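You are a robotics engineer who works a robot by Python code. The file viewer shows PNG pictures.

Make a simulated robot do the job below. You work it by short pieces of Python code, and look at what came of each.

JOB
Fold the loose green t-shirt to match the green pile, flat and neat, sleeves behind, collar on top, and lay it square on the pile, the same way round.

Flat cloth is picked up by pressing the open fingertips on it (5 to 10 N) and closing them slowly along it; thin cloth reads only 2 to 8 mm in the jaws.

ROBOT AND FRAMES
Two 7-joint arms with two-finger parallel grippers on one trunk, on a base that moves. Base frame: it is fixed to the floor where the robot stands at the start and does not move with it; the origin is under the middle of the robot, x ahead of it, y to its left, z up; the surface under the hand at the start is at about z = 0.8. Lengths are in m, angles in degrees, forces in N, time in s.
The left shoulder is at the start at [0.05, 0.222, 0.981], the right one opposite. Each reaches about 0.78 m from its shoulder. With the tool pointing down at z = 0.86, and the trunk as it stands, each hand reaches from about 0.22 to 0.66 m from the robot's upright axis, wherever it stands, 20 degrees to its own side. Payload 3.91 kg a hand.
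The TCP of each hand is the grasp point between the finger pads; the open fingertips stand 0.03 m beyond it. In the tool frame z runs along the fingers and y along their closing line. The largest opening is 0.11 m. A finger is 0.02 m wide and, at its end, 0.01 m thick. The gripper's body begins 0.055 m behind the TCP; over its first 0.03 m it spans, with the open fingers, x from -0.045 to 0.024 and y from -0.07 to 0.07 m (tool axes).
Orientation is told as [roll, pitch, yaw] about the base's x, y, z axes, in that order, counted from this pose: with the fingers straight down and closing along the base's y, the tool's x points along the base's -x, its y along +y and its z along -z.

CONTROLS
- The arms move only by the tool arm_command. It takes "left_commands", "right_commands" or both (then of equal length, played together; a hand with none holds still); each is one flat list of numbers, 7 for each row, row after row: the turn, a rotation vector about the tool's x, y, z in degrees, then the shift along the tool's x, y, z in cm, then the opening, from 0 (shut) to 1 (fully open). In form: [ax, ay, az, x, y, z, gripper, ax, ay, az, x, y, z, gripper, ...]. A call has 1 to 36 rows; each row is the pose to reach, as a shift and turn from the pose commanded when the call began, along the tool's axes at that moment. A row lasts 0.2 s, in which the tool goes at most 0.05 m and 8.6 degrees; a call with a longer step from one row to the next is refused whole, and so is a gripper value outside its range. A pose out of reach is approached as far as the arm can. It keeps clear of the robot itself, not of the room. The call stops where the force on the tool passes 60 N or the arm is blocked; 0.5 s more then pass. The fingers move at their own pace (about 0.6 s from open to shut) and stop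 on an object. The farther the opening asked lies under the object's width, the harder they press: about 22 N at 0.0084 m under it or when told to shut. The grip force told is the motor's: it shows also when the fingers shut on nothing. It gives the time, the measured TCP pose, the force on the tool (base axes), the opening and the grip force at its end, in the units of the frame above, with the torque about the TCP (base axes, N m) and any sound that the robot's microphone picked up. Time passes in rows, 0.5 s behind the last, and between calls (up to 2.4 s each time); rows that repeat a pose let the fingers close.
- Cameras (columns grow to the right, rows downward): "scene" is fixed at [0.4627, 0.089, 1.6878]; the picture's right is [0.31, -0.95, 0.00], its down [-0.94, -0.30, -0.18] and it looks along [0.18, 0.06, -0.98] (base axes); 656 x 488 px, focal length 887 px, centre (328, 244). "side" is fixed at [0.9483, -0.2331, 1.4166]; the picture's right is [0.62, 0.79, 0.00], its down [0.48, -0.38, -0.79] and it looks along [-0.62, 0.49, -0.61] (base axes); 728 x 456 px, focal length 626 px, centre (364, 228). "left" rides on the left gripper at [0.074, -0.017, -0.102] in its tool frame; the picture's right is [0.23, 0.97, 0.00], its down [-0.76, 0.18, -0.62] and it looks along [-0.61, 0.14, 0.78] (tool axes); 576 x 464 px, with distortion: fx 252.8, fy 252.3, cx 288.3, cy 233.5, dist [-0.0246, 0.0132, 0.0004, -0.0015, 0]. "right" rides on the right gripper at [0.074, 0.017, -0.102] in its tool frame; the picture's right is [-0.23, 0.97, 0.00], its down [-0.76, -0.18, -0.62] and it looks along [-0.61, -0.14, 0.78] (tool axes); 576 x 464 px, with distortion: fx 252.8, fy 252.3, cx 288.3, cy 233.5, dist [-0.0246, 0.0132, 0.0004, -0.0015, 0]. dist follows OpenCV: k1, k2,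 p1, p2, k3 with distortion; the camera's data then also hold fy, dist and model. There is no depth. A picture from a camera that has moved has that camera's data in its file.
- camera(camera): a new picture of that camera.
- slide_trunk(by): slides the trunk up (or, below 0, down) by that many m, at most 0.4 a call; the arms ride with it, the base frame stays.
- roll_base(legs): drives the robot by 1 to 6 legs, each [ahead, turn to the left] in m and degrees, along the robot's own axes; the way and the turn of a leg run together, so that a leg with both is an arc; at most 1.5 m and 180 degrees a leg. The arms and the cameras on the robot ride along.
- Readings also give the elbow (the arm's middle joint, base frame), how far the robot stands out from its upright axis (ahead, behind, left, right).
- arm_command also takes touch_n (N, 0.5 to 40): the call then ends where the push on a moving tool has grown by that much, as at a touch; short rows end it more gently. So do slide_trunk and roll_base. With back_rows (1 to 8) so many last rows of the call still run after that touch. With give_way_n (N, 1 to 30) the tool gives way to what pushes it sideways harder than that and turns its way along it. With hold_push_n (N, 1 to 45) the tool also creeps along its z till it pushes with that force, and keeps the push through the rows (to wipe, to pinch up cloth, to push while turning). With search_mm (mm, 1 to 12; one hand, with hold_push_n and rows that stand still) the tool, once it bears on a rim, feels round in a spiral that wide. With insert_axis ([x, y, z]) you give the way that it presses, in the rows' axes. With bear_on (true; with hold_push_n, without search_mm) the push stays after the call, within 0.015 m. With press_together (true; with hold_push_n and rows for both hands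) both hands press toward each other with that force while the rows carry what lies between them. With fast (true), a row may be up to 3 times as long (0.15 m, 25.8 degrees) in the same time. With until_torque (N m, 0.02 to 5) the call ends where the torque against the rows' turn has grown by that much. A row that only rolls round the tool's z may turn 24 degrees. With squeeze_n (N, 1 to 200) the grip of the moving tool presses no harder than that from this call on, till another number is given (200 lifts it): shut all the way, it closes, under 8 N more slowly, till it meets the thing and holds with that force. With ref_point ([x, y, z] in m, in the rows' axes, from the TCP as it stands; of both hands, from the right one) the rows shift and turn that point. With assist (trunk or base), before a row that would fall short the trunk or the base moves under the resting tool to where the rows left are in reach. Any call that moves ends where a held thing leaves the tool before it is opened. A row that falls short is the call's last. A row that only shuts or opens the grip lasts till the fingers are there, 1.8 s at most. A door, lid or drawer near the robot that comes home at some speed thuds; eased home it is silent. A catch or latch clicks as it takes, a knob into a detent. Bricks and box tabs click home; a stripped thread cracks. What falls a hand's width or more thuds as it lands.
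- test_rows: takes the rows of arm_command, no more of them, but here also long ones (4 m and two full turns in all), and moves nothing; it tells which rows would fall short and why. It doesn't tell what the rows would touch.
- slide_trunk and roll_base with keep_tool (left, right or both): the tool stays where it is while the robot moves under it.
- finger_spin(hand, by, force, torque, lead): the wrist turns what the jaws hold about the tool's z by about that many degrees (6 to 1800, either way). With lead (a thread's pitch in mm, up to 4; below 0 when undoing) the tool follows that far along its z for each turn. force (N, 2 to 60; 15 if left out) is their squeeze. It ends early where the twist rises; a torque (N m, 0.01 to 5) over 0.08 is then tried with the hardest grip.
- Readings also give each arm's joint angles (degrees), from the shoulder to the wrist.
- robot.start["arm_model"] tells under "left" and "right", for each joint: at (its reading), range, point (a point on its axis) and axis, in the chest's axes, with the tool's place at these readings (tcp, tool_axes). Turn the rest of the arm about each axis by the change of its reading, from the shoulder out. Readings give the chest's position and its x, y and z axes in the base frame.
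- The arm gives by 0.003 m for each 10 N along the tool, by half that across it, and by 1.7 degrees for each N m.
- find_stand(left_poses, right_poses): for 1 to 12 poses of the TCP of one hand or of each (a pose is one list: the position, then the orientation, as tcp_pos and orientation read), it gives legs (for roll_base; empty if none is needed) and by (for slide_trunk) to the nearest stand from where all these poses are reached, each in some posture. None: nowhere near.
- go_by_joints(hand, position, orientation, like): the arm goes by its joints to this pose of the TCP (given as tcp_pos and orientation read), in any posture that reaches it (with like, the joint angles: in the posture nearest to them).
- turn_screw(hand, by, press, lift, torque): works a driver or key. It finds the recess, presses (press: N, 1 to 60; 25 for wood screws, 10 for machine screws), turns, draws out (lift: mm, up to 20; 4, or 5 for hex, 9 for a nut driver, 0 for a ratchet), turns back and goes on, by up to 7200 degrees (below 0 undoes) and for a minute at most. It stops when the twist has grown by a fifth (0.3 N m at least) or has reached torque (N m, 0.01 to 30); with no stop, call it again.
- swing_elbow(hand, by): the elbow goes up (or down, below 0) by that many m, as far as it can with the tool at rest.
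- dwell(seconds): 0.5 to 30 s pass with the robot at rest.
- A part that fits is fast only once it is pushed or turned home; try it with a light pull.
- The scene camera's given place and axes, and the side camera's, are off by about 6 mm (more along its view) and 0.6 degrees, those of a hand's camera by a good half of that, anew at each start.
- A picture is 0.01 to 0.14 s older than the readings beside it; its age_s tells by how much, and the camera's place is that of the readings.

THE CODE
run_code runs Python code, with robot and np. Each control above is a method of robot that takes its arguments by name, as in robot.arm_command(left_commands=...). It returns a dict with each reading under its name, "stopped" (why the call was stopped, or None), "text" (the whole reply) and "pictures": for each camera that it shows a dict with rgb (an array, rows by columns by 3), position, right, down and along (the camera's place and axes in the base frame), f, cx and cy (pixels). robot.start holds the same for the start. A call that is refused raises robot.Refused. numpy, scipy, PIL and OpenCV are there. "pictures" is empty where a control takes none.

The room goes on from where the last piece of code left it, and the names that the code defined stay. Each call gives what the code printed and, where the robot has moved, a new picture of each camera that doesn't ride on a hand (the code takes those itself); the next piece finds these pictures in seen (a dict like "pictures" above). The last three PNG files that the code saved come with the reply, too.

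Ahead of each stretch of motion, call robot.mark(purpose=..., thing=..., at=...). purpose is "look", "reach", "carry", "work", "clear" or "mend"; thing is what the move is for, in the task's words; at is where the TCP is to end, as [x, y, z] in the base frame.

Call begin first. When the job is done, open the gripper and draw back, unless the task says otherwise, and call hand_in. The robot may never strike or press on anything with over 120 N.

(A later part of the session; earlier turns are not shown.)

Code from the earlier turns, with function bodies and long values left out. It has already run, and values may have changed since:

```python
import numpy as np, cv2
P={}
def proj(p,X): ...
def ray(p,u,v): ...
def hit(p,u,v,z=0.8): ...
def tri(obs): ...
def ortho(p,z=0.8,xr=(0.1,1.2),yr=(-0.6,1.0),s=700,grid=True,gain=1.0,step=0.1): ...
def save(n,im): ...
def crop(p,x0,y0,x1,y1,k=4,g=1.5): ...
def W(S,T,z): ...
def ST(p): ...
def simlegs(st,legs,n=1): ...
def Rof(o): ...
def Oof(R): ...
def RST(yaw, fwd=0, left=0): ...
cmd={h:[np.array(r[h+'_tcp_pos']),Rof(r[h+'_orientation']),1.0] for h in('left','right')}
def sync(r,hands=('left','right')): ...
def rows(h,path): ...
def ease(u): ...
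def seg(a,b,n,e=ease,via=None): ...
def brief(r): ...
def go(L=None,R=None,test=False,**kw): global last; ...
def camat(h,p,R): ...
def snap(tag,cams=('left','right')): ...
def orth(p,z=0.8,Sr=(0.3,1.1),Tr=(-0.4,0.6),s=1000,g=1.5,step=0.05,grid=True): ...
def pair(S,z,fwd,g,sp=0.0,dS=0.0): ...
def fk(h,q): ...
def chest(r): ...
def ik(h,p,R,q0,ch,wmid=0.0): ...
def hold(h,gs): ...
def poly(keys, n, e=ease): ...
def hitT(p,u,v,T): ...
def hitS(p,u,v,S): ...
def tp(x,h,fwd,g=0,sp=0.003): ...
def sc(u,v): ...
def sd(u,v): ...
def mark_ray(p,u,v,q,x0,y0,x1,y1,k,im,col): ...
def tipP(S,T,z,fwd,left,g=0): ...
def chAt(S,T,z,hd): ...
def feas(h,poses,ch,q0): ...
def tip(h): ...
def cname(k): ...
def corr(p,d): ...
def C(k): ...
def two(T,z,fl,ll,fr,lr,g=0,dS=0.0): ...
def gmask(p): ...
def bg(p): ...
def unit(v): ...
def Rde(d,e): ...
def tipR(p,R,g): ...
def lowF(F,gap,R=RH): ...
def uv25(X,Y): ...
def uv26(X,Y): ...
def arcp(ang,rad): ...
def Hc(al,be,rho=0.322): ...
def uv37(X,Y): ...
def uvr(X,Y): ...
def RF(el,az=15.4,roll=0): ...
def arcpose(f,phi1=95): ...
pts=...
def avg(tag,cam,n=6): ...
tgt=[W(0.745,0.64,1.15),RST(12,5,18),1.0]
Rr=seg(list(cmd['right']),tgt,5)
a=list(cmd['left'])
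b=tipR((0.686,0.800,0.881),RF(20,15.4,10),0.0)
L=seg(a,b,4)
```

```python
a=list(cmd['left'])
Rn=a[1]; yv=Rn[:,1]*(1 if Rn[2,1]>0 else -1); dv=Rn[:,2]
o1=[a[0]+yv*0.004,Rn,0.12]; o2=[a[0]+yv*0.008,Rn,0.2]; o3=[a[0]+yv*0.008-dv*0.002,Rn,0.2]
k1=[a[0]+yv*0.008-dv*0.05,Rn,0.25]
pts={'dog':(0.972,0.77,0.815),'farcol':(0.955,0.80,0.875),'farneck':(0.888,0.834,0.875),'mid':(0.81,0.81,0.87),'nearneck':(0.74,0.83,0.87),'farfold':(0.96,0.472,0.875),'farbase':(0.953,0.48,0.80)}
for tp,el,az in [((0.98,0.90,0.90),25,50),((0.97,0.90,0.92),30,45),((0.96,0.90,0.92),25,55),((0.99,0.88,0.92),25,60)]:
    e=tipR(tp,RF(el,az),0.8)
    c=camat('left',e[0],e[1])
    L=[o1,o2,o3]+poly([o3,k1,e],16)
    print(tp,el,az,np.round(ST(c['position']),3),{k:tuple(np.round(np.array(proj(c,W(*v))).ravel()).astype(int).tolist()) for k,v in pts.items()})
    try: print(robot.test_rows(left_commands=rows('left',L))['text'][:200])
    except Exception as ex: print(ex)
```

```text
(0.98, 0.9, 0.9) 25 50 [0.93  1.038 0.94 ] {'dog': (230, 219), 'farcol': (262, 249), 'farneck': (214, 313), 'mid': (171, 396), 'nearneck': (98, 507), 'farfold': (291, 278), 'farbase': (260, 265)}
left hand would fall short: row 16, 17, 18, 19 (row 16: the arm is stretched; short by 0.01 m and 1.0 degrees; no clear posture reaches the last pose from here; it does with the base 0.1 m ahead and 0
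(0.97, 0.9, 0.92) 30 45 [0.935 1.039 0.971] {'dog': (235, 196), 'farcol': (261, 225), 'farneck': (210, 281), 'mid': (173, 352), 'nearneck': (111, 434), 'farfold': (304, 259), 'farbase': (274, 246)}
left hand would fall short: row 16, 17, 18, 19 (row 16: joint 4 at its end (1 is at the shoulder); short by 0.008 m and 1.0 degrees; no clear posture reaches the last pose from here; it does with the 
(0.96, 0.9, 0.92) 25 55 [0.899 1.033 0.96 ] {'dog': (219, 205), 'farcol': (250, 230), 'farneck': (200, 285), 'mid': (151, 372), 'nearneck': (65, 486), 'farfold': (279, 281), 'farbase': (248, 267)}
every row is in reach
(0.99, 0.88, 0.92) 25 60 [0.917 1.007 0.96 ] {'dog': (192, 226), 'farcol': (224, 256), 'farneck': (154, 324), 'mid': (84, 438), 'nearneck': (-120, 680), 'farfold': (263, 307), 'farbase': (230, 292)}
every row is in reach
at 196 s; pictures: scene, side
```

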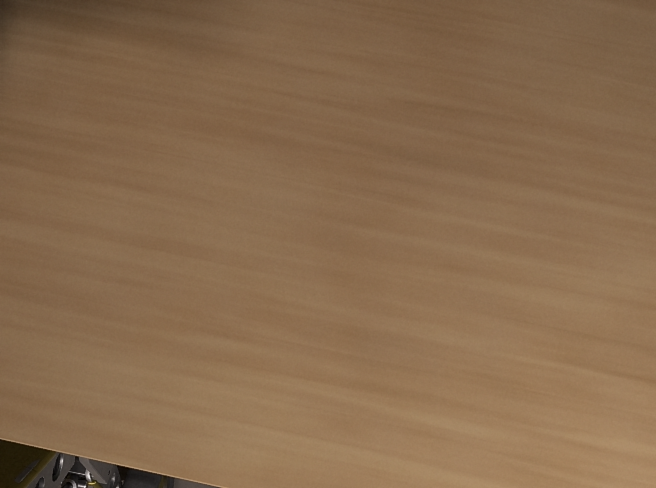

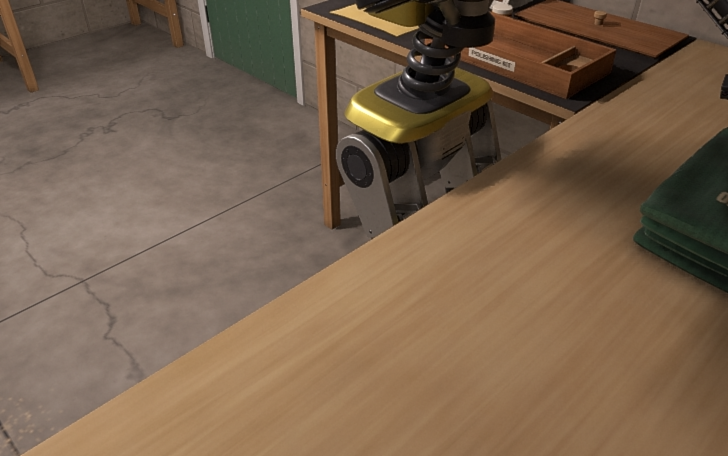

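```python
e=tipR((0.91,0.90,0.915),RF(20,42),0.6)
k1=[a[0]+yv*0.008-dv*0.045,Rn,0.22]
k2=tipR((0.76,0.89,0.92),RF(20,25,5),0.4)
L=[o1,o2,o3]+poly([o3,k1,k2,e],16)
res=robot.test_rows(left_commands=rows('left',L))['text'][:200];print(res)
c=camat('left',e[0],e[1]);print(np.round(ST(c['position']),3),{k:tuple(np.round(np.array(proj(c,W(*v))).ravel()).astype(int).tolist()) for k,v in pts.items()})
print([np.round(ST(p[0]+p[1][:,2]*0.03),3).tolist() for p in L])
if 'every row is in reach' in res:
    robot.mark(purpose='clear',thing="green t-shirt",at=[float(x) for x in e[0]])
    r=go(L=L)
    avg('54','right'); avg('54','left')
    save('a.png',crop(C('left54'),100,60,420,320,k=4,g=2.2))
    save('c.png',orth(C('right54'),0.875,(0.62,1.0),(0.42,0.88),2200,g=1.9))
```

```text
left hand would fall short: row 19 (row 19: the arm is stretched; short by 0.003 m and 0.0 degrees; the last pose is in reach with the trunk moved by -0.05 m; with assist the robot looks for a place f
[0.878 1.046 0.944] {'dog': (241, 147), 'farcol': (279, 168), 'farneck': (243, 222), 'mid': (212, 299), 'nearneck': (168, 379), 'farfold': (298, 219), 'farbase': (267, 209)}
[[0.686, 0.799, 0.885], [0.685, 0.797, 0.888], [0.685, 0.799, 0.889], [0.682, 0.808, 0.893], [0.679, 0.82, 0.897], [0.675, 0.835, 0.903], [0.687, 0.846, 0.906], [0.704, 0.856, 0.91], [0.723, 0.867, 0.913], [0.742, 0.879, 0.917], [0.762, 0.89, 0.92], [0.785, 0.891, 0.919], [0.808, 0.893, 0.918], [0.829, 0.894, 0.918], [0.85, 0.896, 0.917], [0.869, 0.897, 0.916], [0.885, 0.898, 0.916], [0.899, 0.899, 0.915], [0.91, 0.9, 0.915]]
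at 199 s; pictures: scene, side
```

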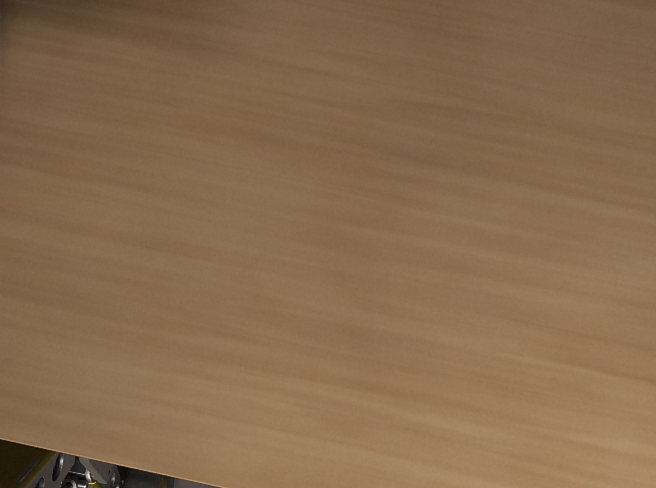

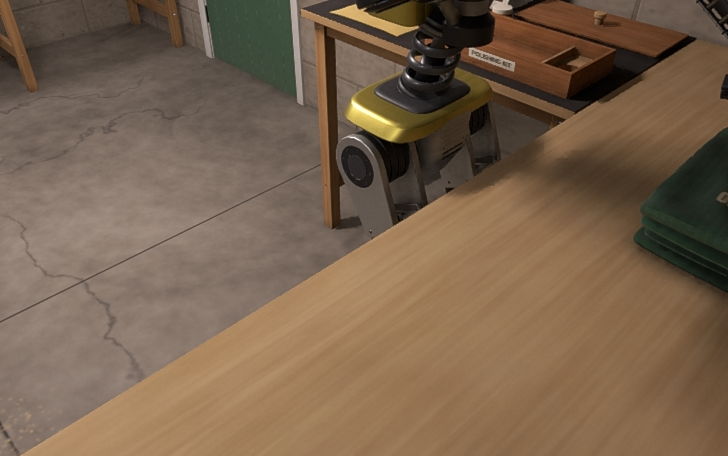

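```python
e=tipR((0.895,0.89,0.915),RF(22,42),0.7)
k2=tipR((0.76,0.885,0.92),RF(20,25,5),0.4)
L=[o1,o2,o3]+poly([o3,k1,k2,e],16)
res=robot.test_rows(left_commands=rows('left',L))['text'][:200];print(res)
if 'every row is in reach' in res:
    robot.mark(purpose='clear',thing="green t-shirt",at=[float(x) for x in e[0]])
    r=go(L=L)
    avg('54','right'); avg('54','left')
    save('a.png',crop(C('left54'),100,60,420,320,k=4,g=2.2))
    save('c.png',orth(C('right54'),0.875,(0.62,1.0),(0.42,0.88),2200,g=1.9))
```

```text
every row is in reach
t 205.5 stopped None
  left ST [0.8755 0.911  0.9264] o [67.9, -0.1, -131.7] F [-0.8  0.4  0.8] gap 0.078 gf 0.0 q [63.9, 50.6, -79.6, 36.0, -16.6, 60.2, -9.9] elb [0.503 0.944 1.093]
  right ST [0.7454 0.6396 1.1505] o [16.7, -8.3, 16.0] F [ 0.6  1.2 -0.1] gap 0.1099 gf 0.0 q [118.9, -5.1, -103.9, 61.5, -53.7, 72.1, -127.4] elb [0.588 0.329 1.317]
  chest [0.275 0.5   1.179] [0.215, 0.5243, 7.3]
at 205 s; pictures: scene, side, a.png, c.png
```

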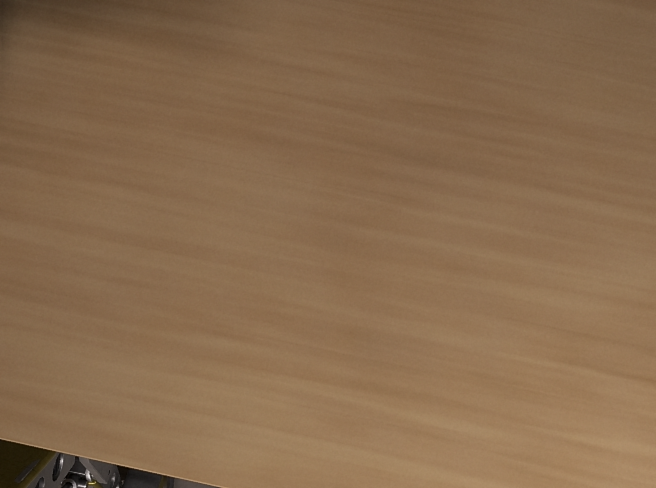

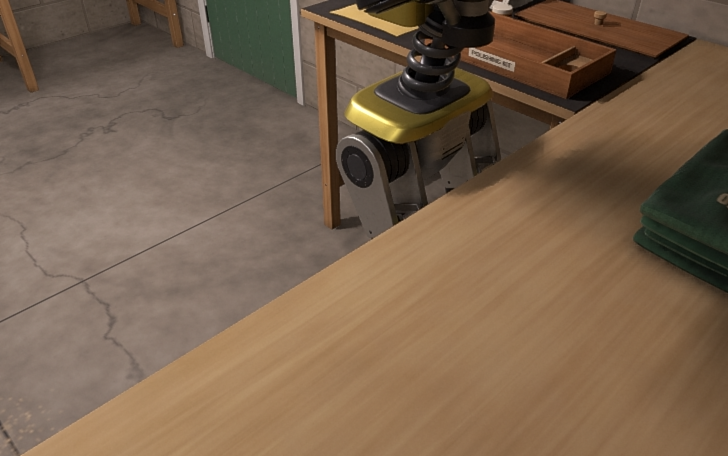

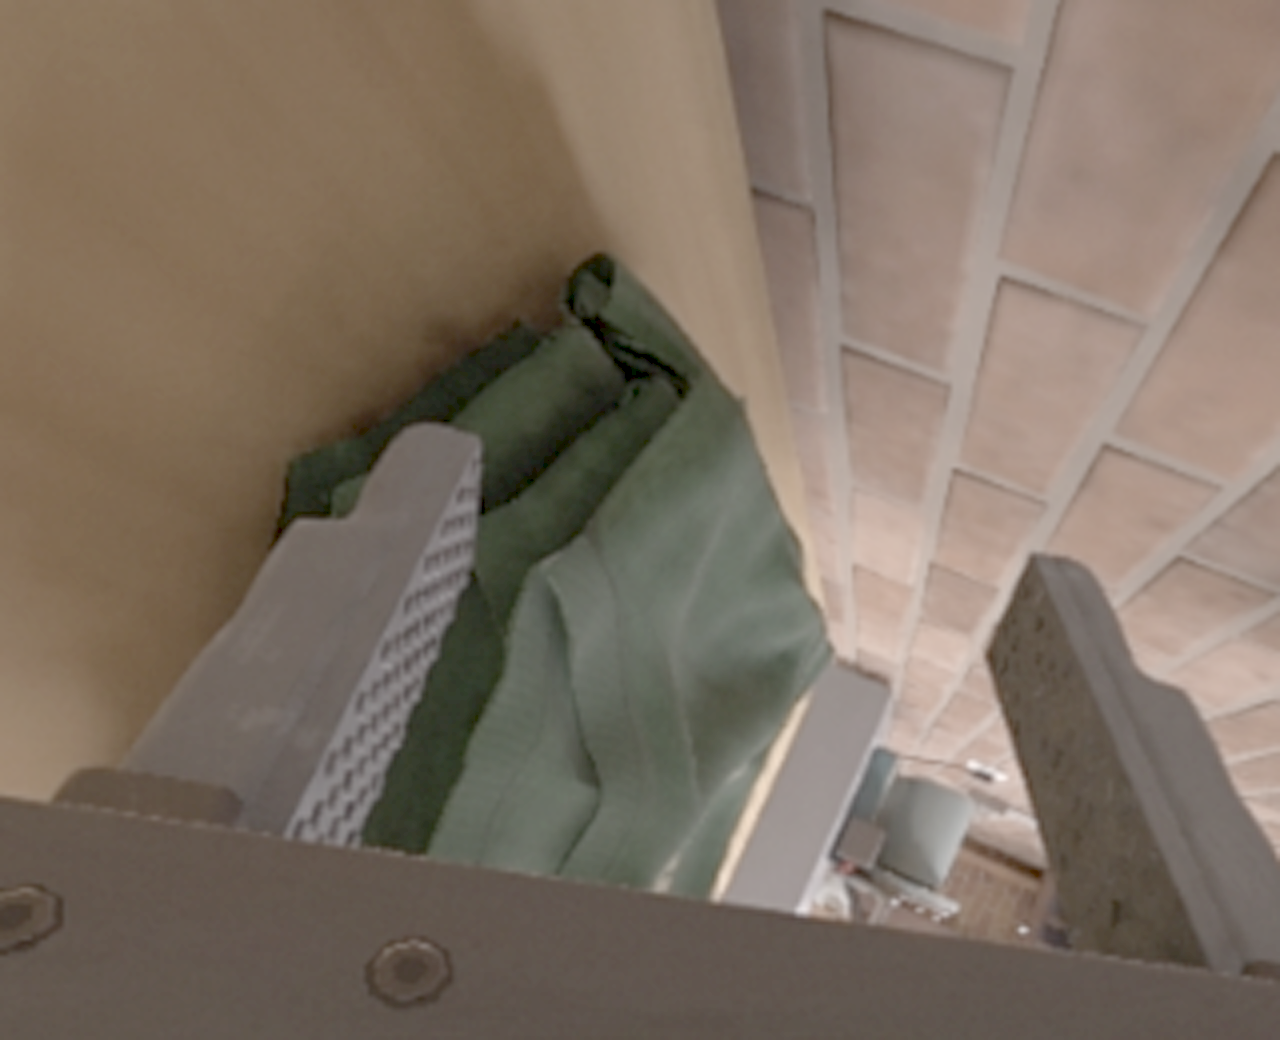

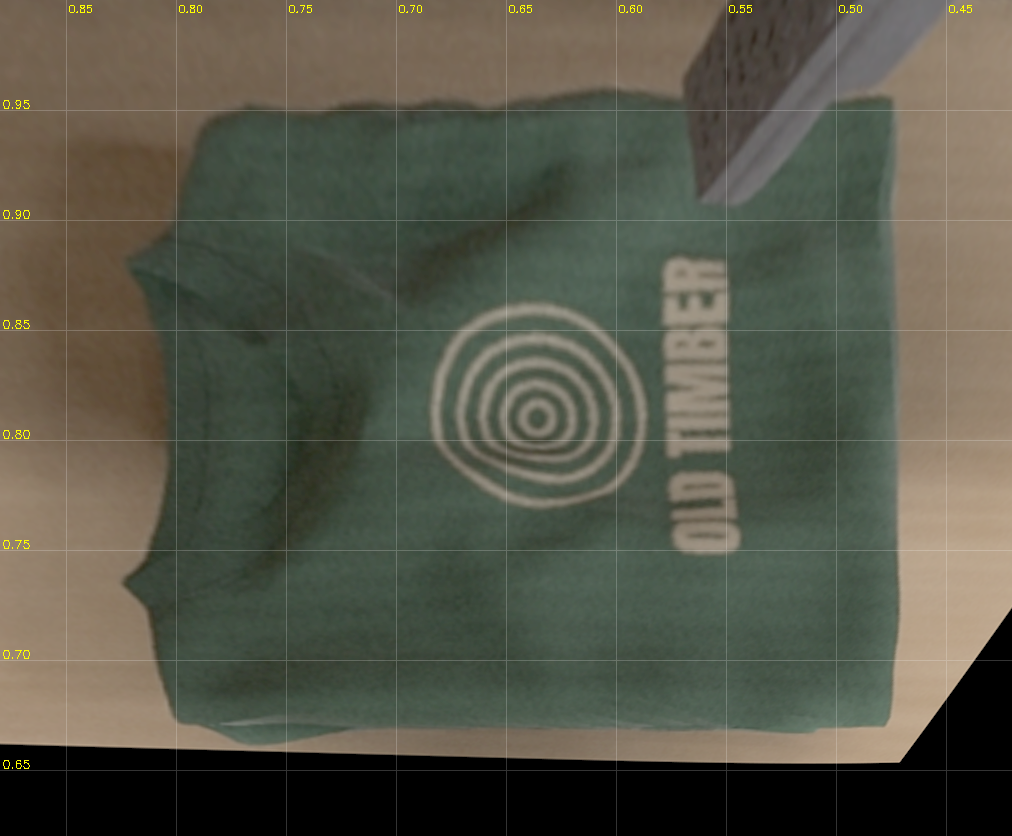

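```python
pl=C('left54')
im=crop(pl,215,110,315,220,k=10,g=2.5).copy()
for S in np.arange(0.93,1.0,0.01):
    for z in np.arange(0.80,0.891,0.01):
        uv=np.array(proj(pl,W(S,0.78,z))).ravel()
        big=(abs(S-0.95)<1e-6 and abs(z-0.85)<1e-6)
        cv2.circle(im,(int((uv[0]-215)*10),int((uv[1]-110)*10)),5 if big else 2,(255,0,0) if big else (255,255,0),-1)
save('a.png',im)
save('b.png',np.ascontiguousarray(np.rot90(crop(pl,160,100,330,290,k=6,g=2.4),1)))
print([k for k in P.keys() if k.startswith('left')])
```

```text
['left', 'left1', 'left2', 'left3', 'left4', 'left5', 'left6', 'left7', 'left8', 'left9', 'left10', 'left11', 'left12', 'left13', 'left14', 'left15', 'left16', 'left17', 'left18', 'left19', 'left20', 'left21', 'left22', 'left23', 'left24', 'left25', 'left26', 'left27', 'left28', 'left29', 'left30', 'left31', 'left32', 'left33', 'left34', 'left35', 'left37', 'left38', 'left39', 'left40', 'left41', 'left42', 'left43', 'left44', 'left45', 'left46', 'left47', 'left48', 'left49', 'left50', 'left51', 'left53', 'leftt', 'left54']
at 205 s; pictures: a.png, b.png
```

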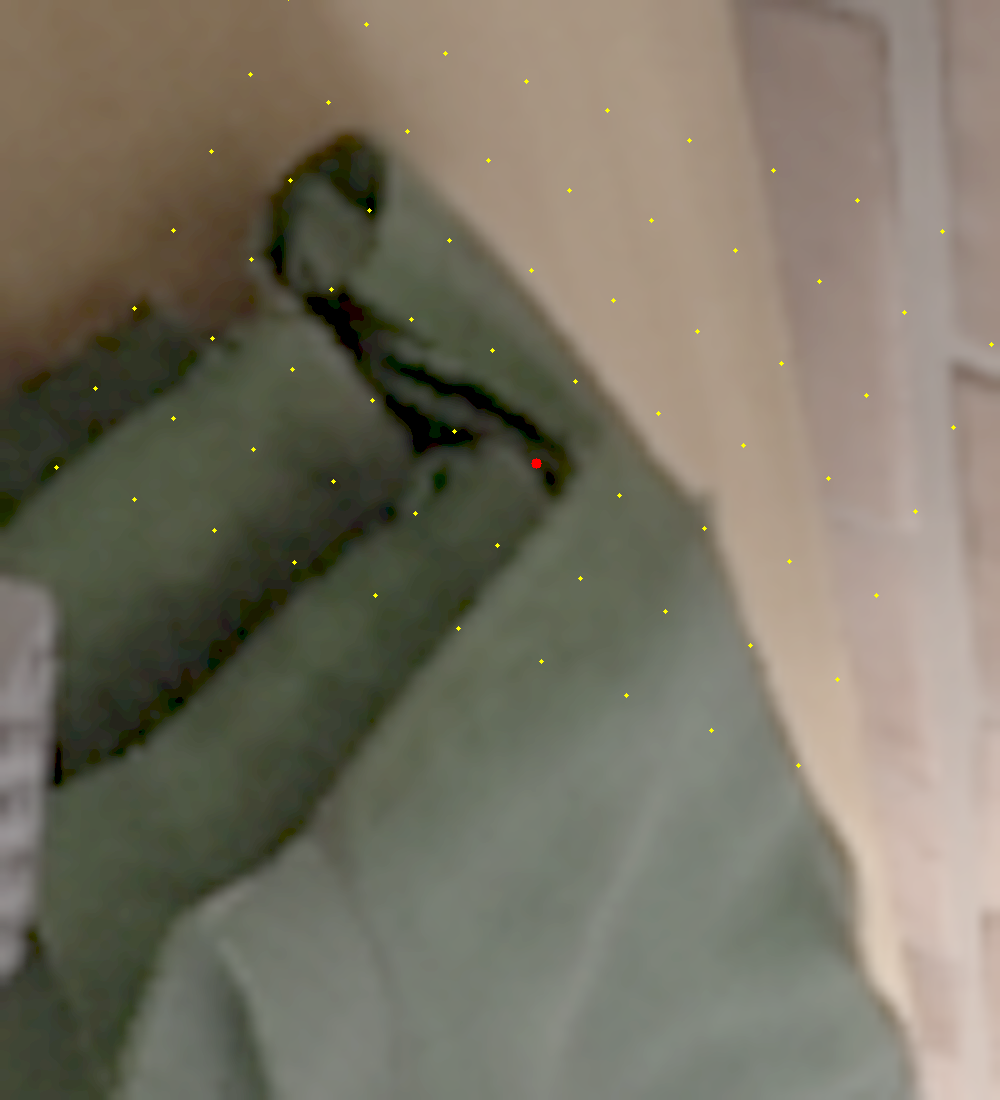

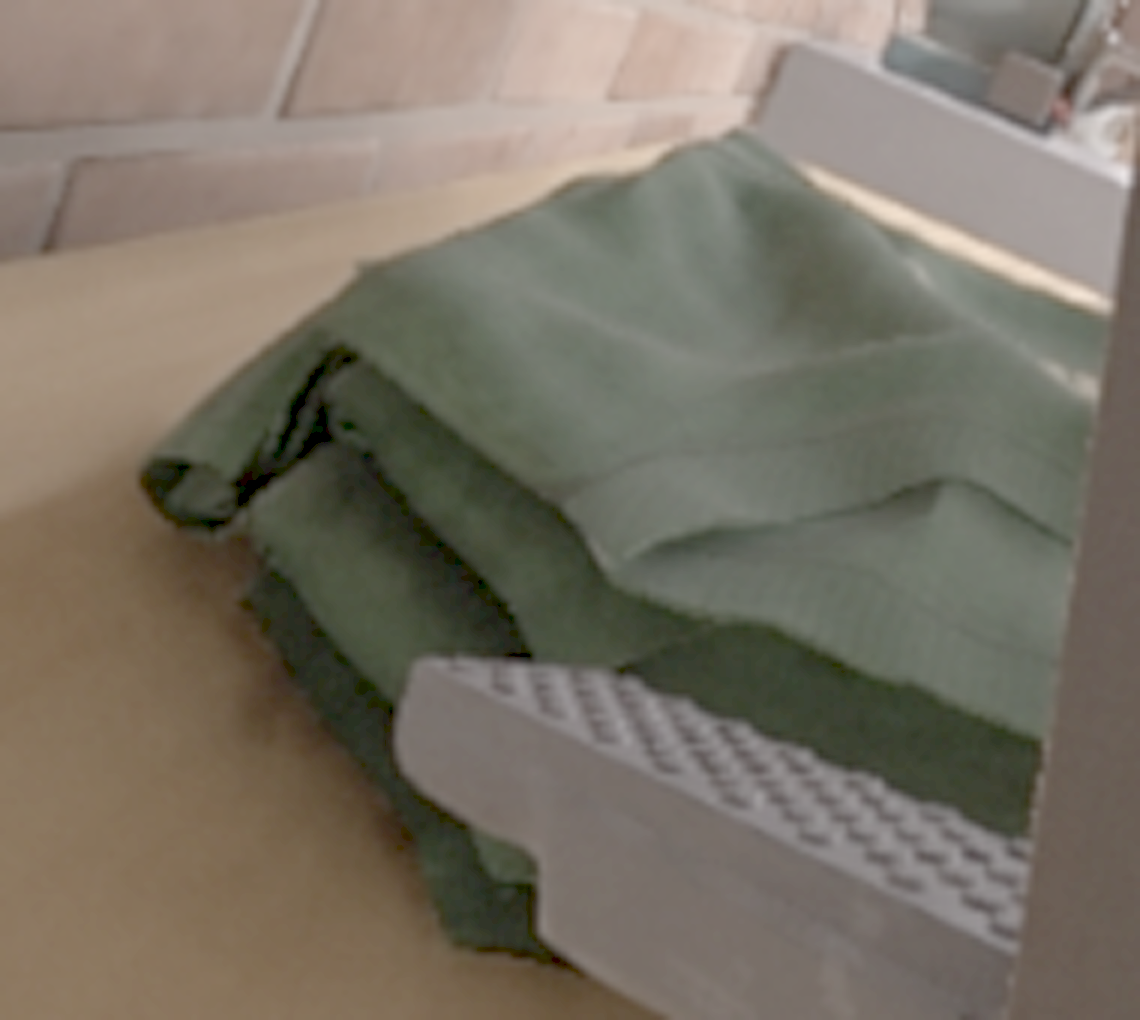

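```python
tiles=[]
for k in ['left28','left29','left30','left31','left32','left33','left34','left35','left37','left54']:
    c=C(k)
    uv=np.array(proj(c,W(0.958,0.78,0.85))).ravel()
    d=np.linalg.norm(np.array(c['position'])-W(0.958,0.78,0.85))
    print(k,np.round(ST(c['position']),3),np.round(uv),round(d,3))
    h=int(252*0.07/d)
    x0,y0=int(uv[0]-h),int(uv[1]-h)
    img=np.zeros((2*h,2*h,3),np.uint8)
    src=c['rgb']; H,Wd=src.shape[:2]
    xs0,ys0,xs1,ys1=max(0,x0),max(0,y0),min(Wd,x0+2*h),min(H,y0+2*h)
    if xs1>xs0 and ys1>ys0: img[ys0-y0:ys1-y0,xs0-x0:xs1-x0]=src[ys0:ys1,xs0:xs1]
    img=cv2.resize(img,(480,480),interpolation=cv2.INTER_CUBIC)
    img=(255*(img/255.)**(1/2.2)).astype(np.uint8)
    cv2.putText(img,k,(5,25),0,0.8,(255,255,0),2)
    tiles.append(img)
save('a.png',np.vstack([np.hstack(tiles[0:3]),np.hstack(tiles[3:6])]))
save('b.png',np.vstack([np.hstack(tiles[6:8]),np.hstack(tiles[8:10])]))
```

```text
left28 [0.87  0.9   1.053] [126.  20.] 0.252
left29 [0.731 0.768 1.122] [ -4551. -11822.] 0.355
left30 [0.727 0.768 1.13 ] [ 234. -623.] 0.363
left31 [0.903 0.938 0.911] [264. 161.] 0.178
left32 [0.902 0.89  0.94 ] [270. 119.] 0.153
left33 [0.93  0.856 0.932] [216. 118.] 0.115
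left34 [0.896 0.851 0.933] [269.  48.] 0.125
left35 [0.906 0.942 0.908] [265. 167.] 0.18
left37 [0.79  0.999 0.986] [ 370. -267.] 0.307
left54 [0.863 1.033 0.946] [272. 150.] 0.287
at 205 s; pictures: a.png, b.png
```

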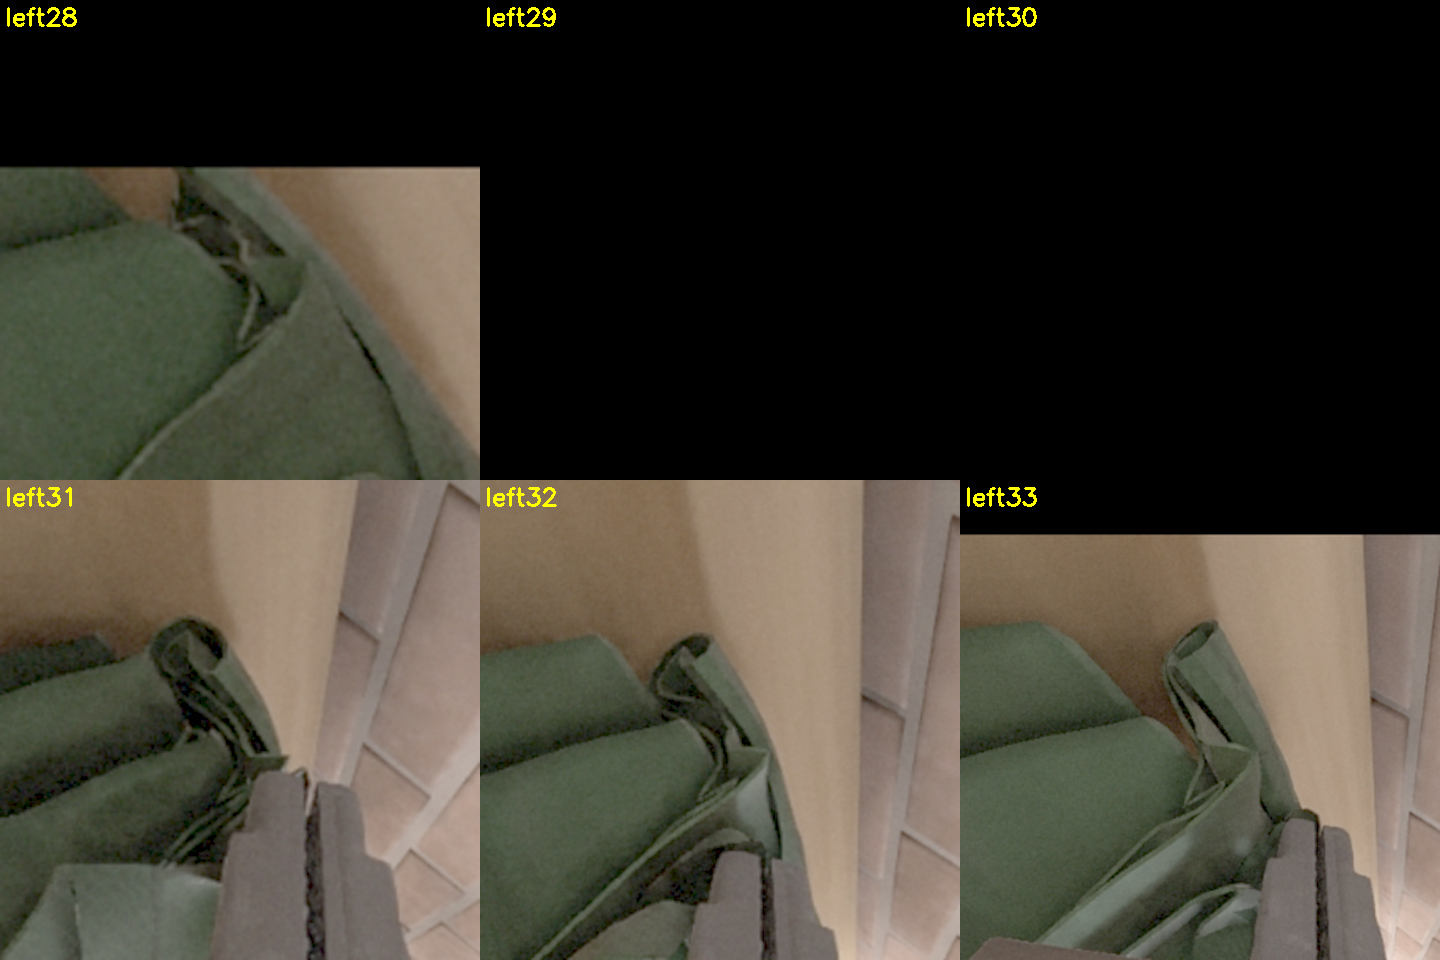

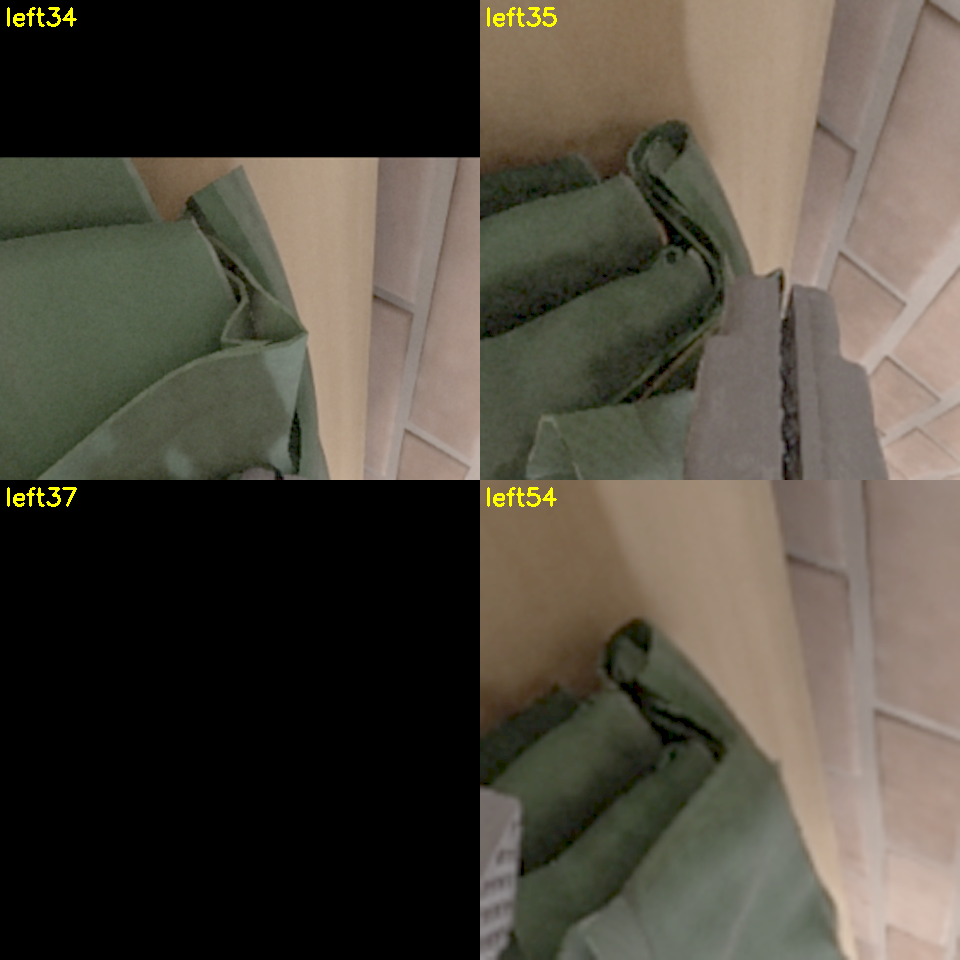

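```python
def tile(k,X=(0.955,0.78,0.85),half=0.06,n=900,g=2.4,rot=True):
    c=C(k)
    uv=np.array(proj(c,W(*X))).ravel()
    d=np.linalg.norm(np.array(c['position'])-W(*X))
    h=252*half/d
    up=np.array(proj(c,W(X[0],X[1],X[2]+0.01))).ravel()-uv; up/=np.linalg.norm(up)
    rt=np.array([-up[1],up[0]])
    s=2*h/n
    M=np.array([[rt[0]*s,-up[0]*s,0],[rt[1]*s,-up[1]*s,0]]); M[:,2]=uv-M[:,:2]@np.array([n/2,n/2])
    img=cv2.warpAffine(c['rgb'],M,(n,n),flags=cv2.INTER_CUBIC|cv2.WARP_INVERSE_MAP)
    img=(255*(img/255.)**(1/g)).astype(np.uint8)
    cv2.putText(img,k,(5,25),0,0.8,(255,255,0),2)
    return img,M
save('a.png',np.hstack([tile('left31',n=750)[0],tile('left32',n=750)[0]]))
save('b.png',np.hstack([tile('left33',n=750)[0],tile('left34',n=750)[0]]))
save('c.png',np.hstack([tile('left35',n=750)[0],tile('left54',n=750)[0]]))
```

```text
at 205 s; pictures: a.png, b.png, c.png
```

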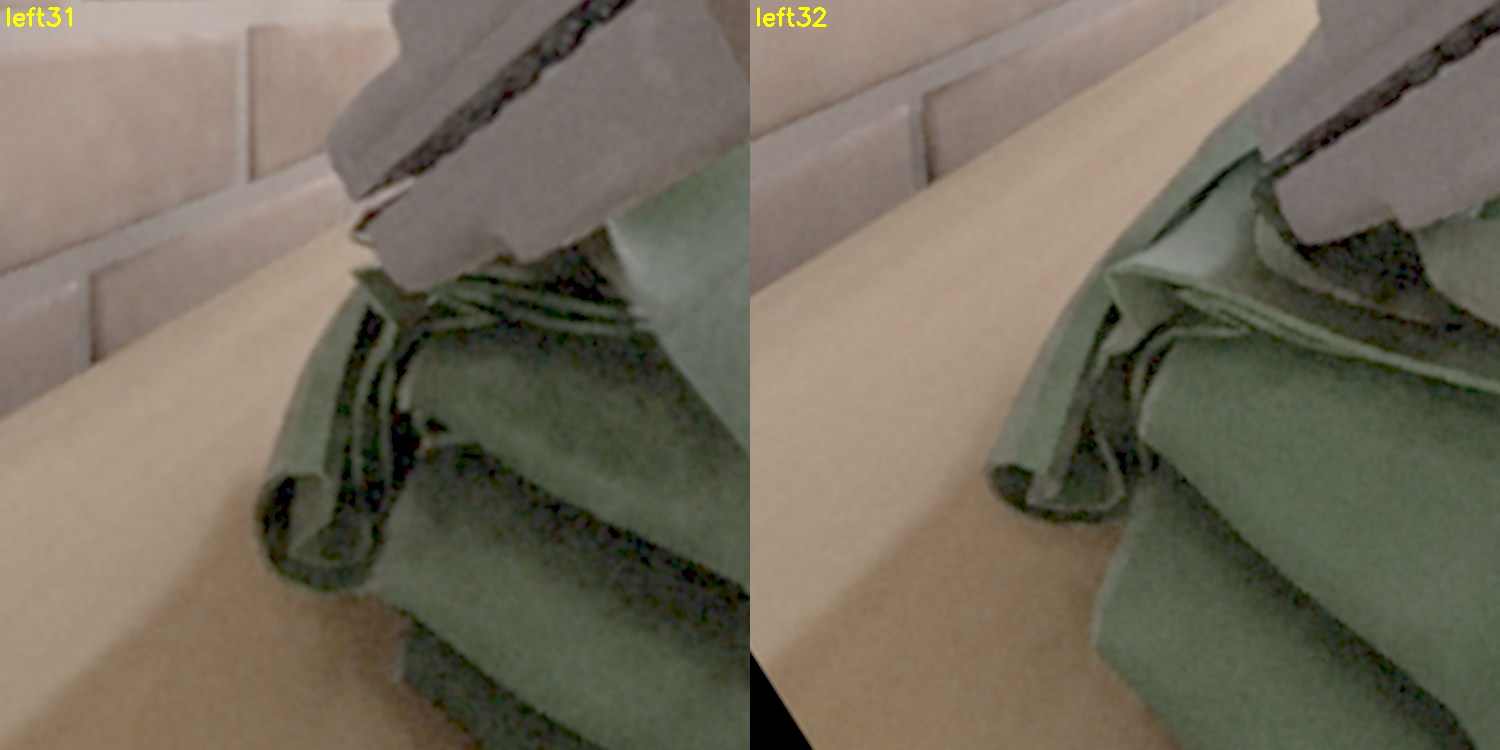

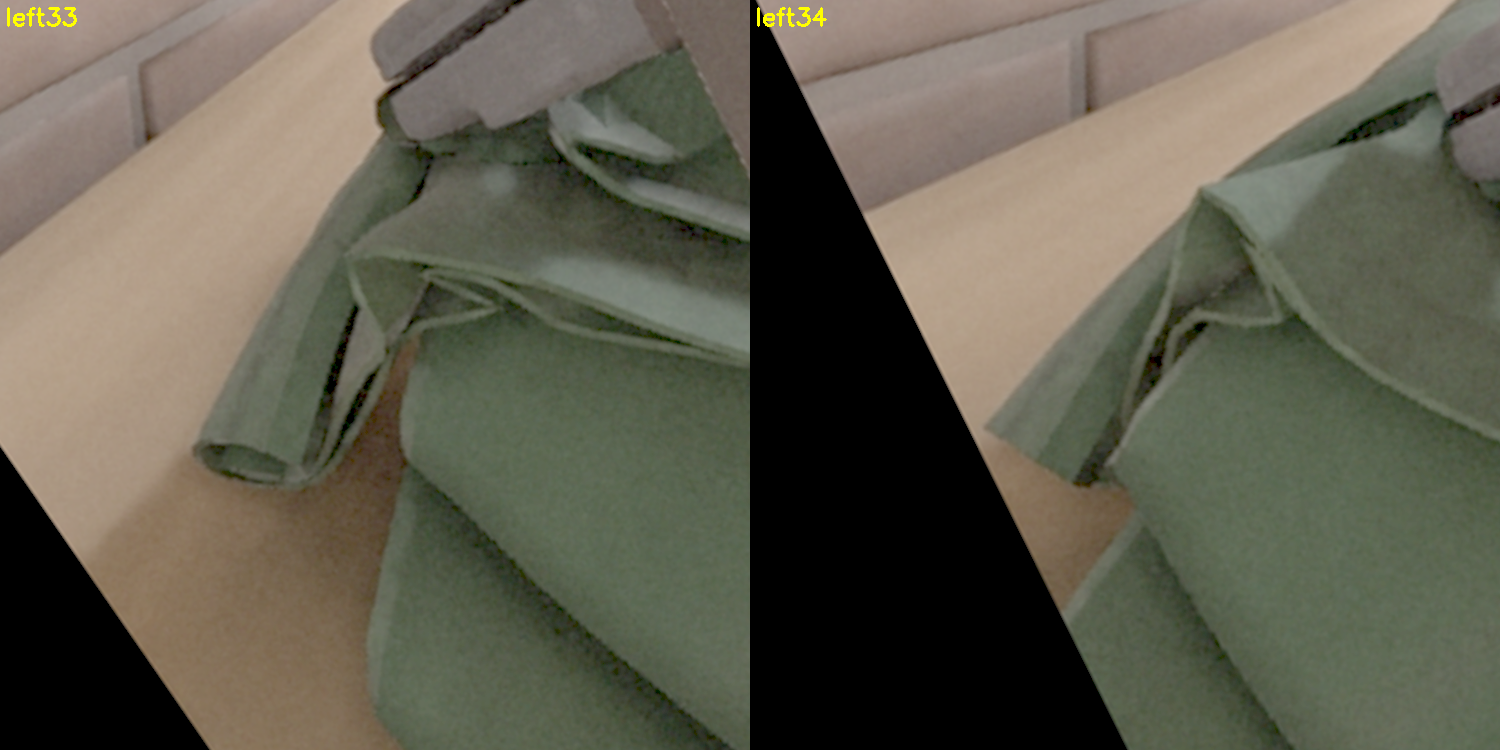

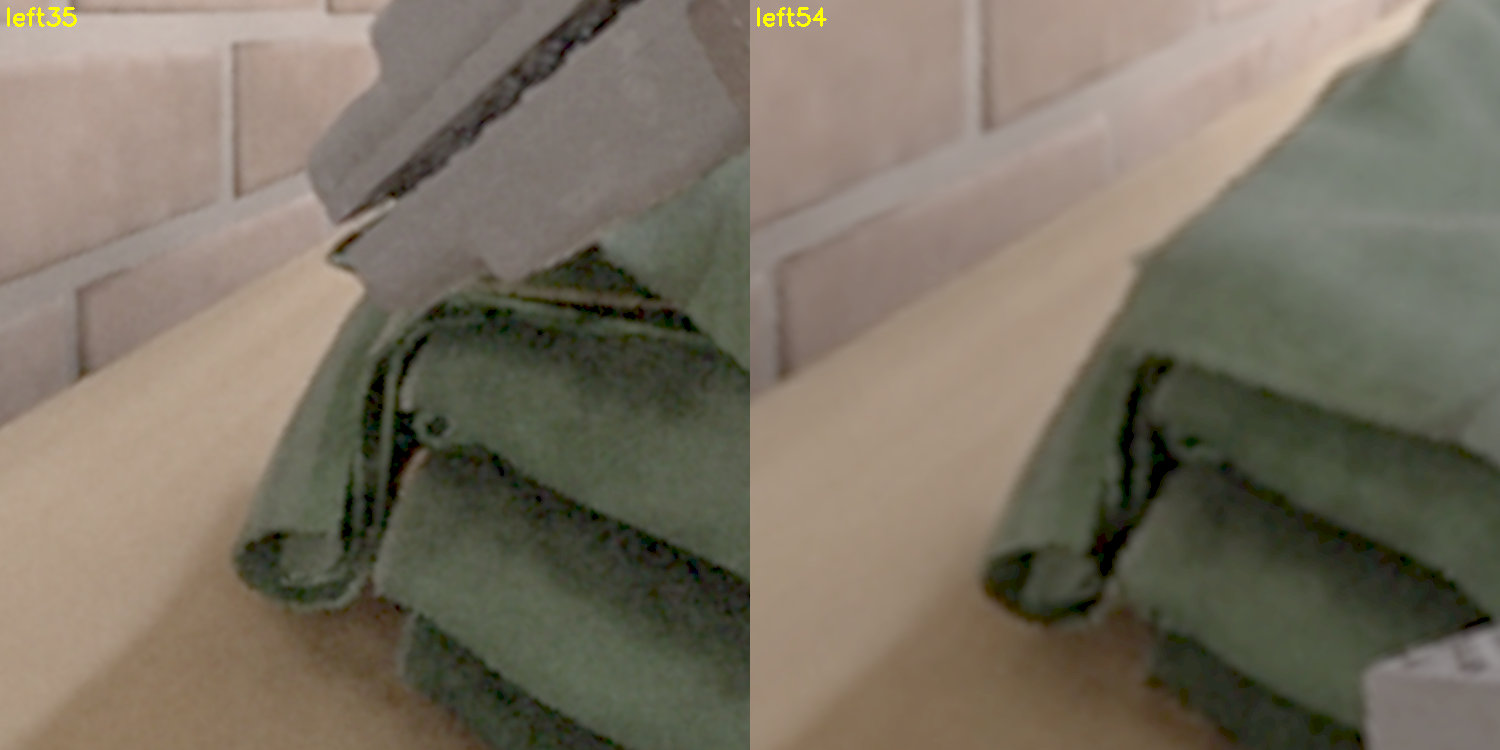

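```python
def t2img(k,x,y,n=750):
    _,M=tile(k,n=n); return M[:,:2]@np.array([x,y])+M[:,2]
def trit(obs):
    X,res=tri([(C(k),*t2img(k,x,y)) for k,x,y in obs]); return np.round(ST(X),4),np.round(res,1).tolist()
print('loop outer', trit([('left31',257,505),('left32',238,467),('left33',195,450)]))
print('loop bottom', trit([('left31',330,588),('left32',335,520),('left33',290,487)]))
print('hem at pile edge', trit([('left31',410,335),('left32',415,338),('left33',420,322)]))
print('pile top-shirt corner', trit([('left31',415,420),('left32',392,440),('left33',407,462),('left34',362,460)]))
print('2nd shirt corner', trit([('left32',347,648),('left33',372,700)]))
def RP(fs,ft):
    d=unit(np.array([np.tan(np.radians(fs)),-np.tan(np.radians(ft)),-1.0]))
    y=unit(np.array([0,d[2],-d[1]])); x=np.cross(y,d); x=x if x[0]>0 else -x
    return Rde(d,x)
for fs,ft in [(20,12),(22,15),(25,15)]:
    e=tipR((0.938,0.786,0.861),RP(fs,ft),0.26); pre=tipR((0.932,0.79,0.90),RP(fs,ft),0.26)
    L=seg(list(cmd['left']),pre,12)+seg(pre,e,4)
    print(fs,ft,robot.test_rows(left_commands=rows('left',L))['text'][:250])
    c=camat('left',pre[0],pre[1]); print(np.round(ST(c['position']),3),{k:tuple(np.round(np.array(proj(c,W(*v))).ravel()).astype(int).tolist()) for k,v in pts.items()})
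for pos,o in [((0.68,0.58,1.13),(15,12,18)),((0.66,0.58,1.10),(20,16,20)),((0.68,0.57,1.10),(25,14,22))]:
    c=camat('right',W(*pos),RST(*o))
    Rr=seg(list(cmd['right']),[W(*pos),RST(*o),1.0],8)
    print(pos,o,{k:tuple(np.round(np.array(proj(c,W(*v))).ravel()).astype(int).tolist()) for k,v in pts.items()},robot.test_rows(right_commands=rows('right',Rr))['text'][:60])
```

```text
loop outer (array([0.9796, 0.7788, 0.8268]), [[4.6, -3.9], [1.6, -0.6], [-8.4, 8.4]])
loop bottom (array([0.971 , 0.7659, 0.8058]), [[2.7, -3.1], [1.4, -1.8], [-5.1, 7.4]])
hem at pile edge (array([0.9506, 0.775 , 0.8549]), [[-0.4, 0.3], [0.7, 1.4], [-0.5, -2.4]])
pile top-shirt corner (array([0.947 , 0.7906, 0.8485]), [[2.3, -1.1], [-0.8, 0.3], [0.2, 1.0], [-2.7, 0.8]])
2nd shirt corner (array([0.9472, 0.8046, 0.827 ]), [[0.0, -0.3], [0.1, 0.5]])
20 12 every row is in reach
[0.957 0.838 1.042] {'dog': (292, 133), 'farcol': (270, 149), 'farneck': (203, 240), 'mid': (223, 327), 'nearneck': (190, 390), 'farfold': (561, 211), 'farbase': (485, 200)}
22 15 every row is in reach
[0.953 0.845 1.04 ] {'dog': (286, 135), 'farcol': (268, 150), 'farneck': (200, 242), 'mid': (220, 331), 'nearneck': (186, 399), 'farfold': (539, 210), 'farbase': (470, 200)}
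25 15 every row is in reach
[0.945 0.845 1.041] {'dog': (285, 140), 'farcol': (268, 152), 'farneck': (199, 244), 'mid': (219, 338), 'nearneck': (182, 411), 'farfold': (536, 214), 'farbase': (467, 206)}
(0.68, 0.58, 1.13) (15, 12, 18) {'dog': (321, 193), 'farcol': (346, 203), 'farneck': (369, 175), 'mid': (367, 139), 'nearneck': (391, 95), 'farfold': (187, 238), 'farbase': (188, 207)} every row is in reach
(0.66, 0.58, 1.1) (20, 16, 20) {'dog': (312, 195), 'farcol': (337, 208), 'farneck': (361, 183), 'mid': (363, 149), 'nearneck': (391, 109), 'farfold': (175, 239), 'farbase': (175, 205)} every row is in reach
(0.68, 0.57, 1.1) (25, 14, 22) {'dog': (304, 196), 'farcol': (328, 209), 'farneck': (354, 184), 'mid': (360, 150), 'nearneck': (389, 111), 'farfold': (159, 232), 'farbase': (161, 197)} every row is in reach
at 205 s; pictures: scene, side
```

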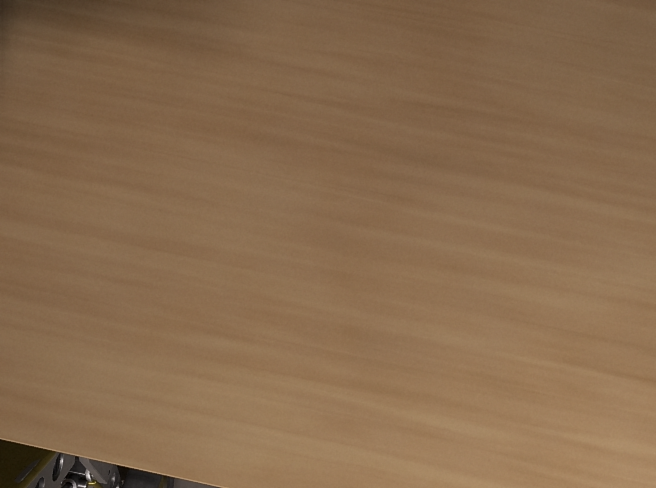

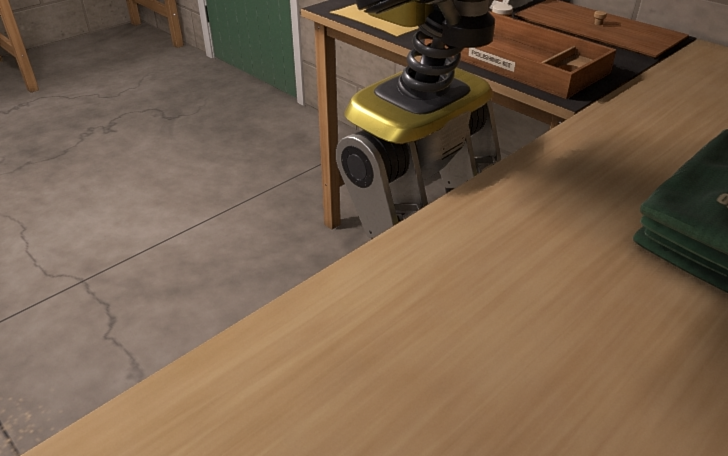

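```python
RG=RP(22,15)
pre=tipR((0.932,0.792,0.90),RG,0.30)
mid=tipR((0.915,0.84,0.935),RG,0.5)
L=seg(list(cmd['left']),pre,12,via=mid[0])
Rr=seg(list(cmd['right']),[W(0.68,0.57,1.11),RST(25,13,22),1.0],12)
print([np.round(ST(p[0]+p[1][:,2]*0.03),3).tolist()+[round(p[2],2)] for p in L])
res=robot.test_rows(left_commands=rows('left',L),right_commands=rows('right',Rr))['text'][:200];print(res)
low=[min((p[0]+p[1][:,2]*0.03+s*p[1][:,1]*(p[2]*0.055+0.01))[2] for s in(-1,1)) for p in L]; print(np.round(low,3))
```

```text
[[0.897, 0.884, 0.917, 0.68], [0.9, 0.875, 0.92, 0.65], [0.904, 0.866, 0.922, 0.62], [0.908, 0.856, 0.924, 0.58], [0.912, 0.845, 0.924, 0.54], [0.916, 0.835, 0.923, 0.5], [0.919, 0.825, 0.921, 0.46], [0.923, 0.816, 0.918, 0.42], [0.926, 0.808, 0.913, 0.38], [0.928, 0.801, 0.908, 0.35], [0.93, 0.796, 0.904, 0.32], [0.932, 0.792, 0.9, 0.3]]
every row is in reach
[0.874 0.879 0.885 0.89  0.895 0.898 0.9   0.9   0.9   0.898 0.895 0.893]
at 205 s; pictures: scene, side
```

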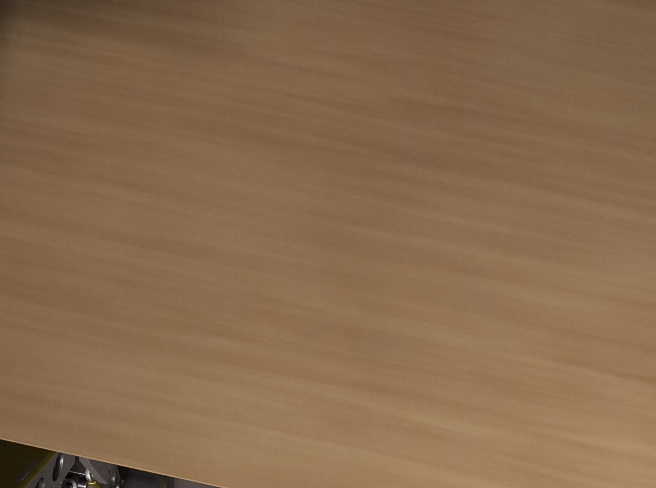

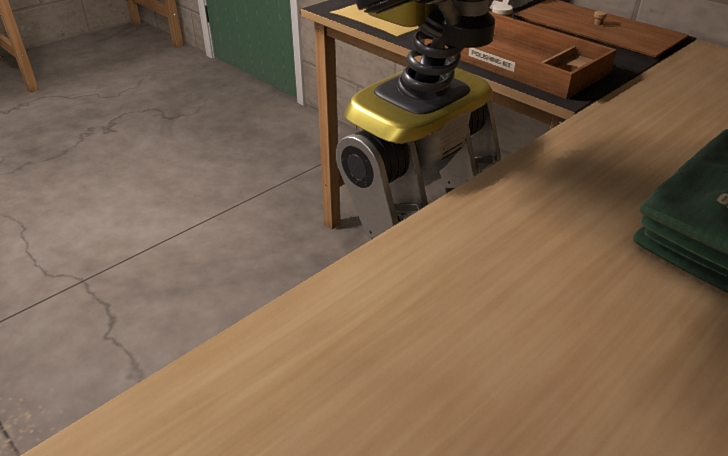

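```python
robot.mark(purpose='mend',thing="hanging hem corner of the green t-shirt",at=[float(x) for x in pre[0]])
r=go(L=L,R=Rr)
avg('55','right'); avg('55','left')
save('a.png',crop(C('left55'),150,60,576,290,k=3,g=2.2))
save('b.png',orth(C('left55'),0.86,(0.86,1.02),(0.50,0.86),3500,g=2.2,step=0.02))
save('c.png',crop(C('right55'),140,20,460,260,k=3,g=1.9))
```

```text
t 208.5 stopped None
  left ST [0.9203 0.7994 0.9266] o [15.8, 20.4, -168.2] F [-1.2  1.9  1.2] gap 0.0318 gf 0.1 q [89.5, 34.6, -110.0, 48.7, -64.7, 51.3, 8.6] elb [0.575 0.881 1.17 ]
  right ST [0.6803 0.5694 1.1103] o [15.5, -20.3, 26.0] F [ 0.4  0.7 -1.7] gap 0.1099 gf 0.2 q [125.3, 14.8, -108.5, 103.7, -69.4, 52.5, -117.4] elb [0.573 0.225 1.343]
  chest [0.275 0.5   1.179] [0.215, 0.5243, 7.3]
at 208 s; pictures: scene, side, a.png, b.png, c.png
```

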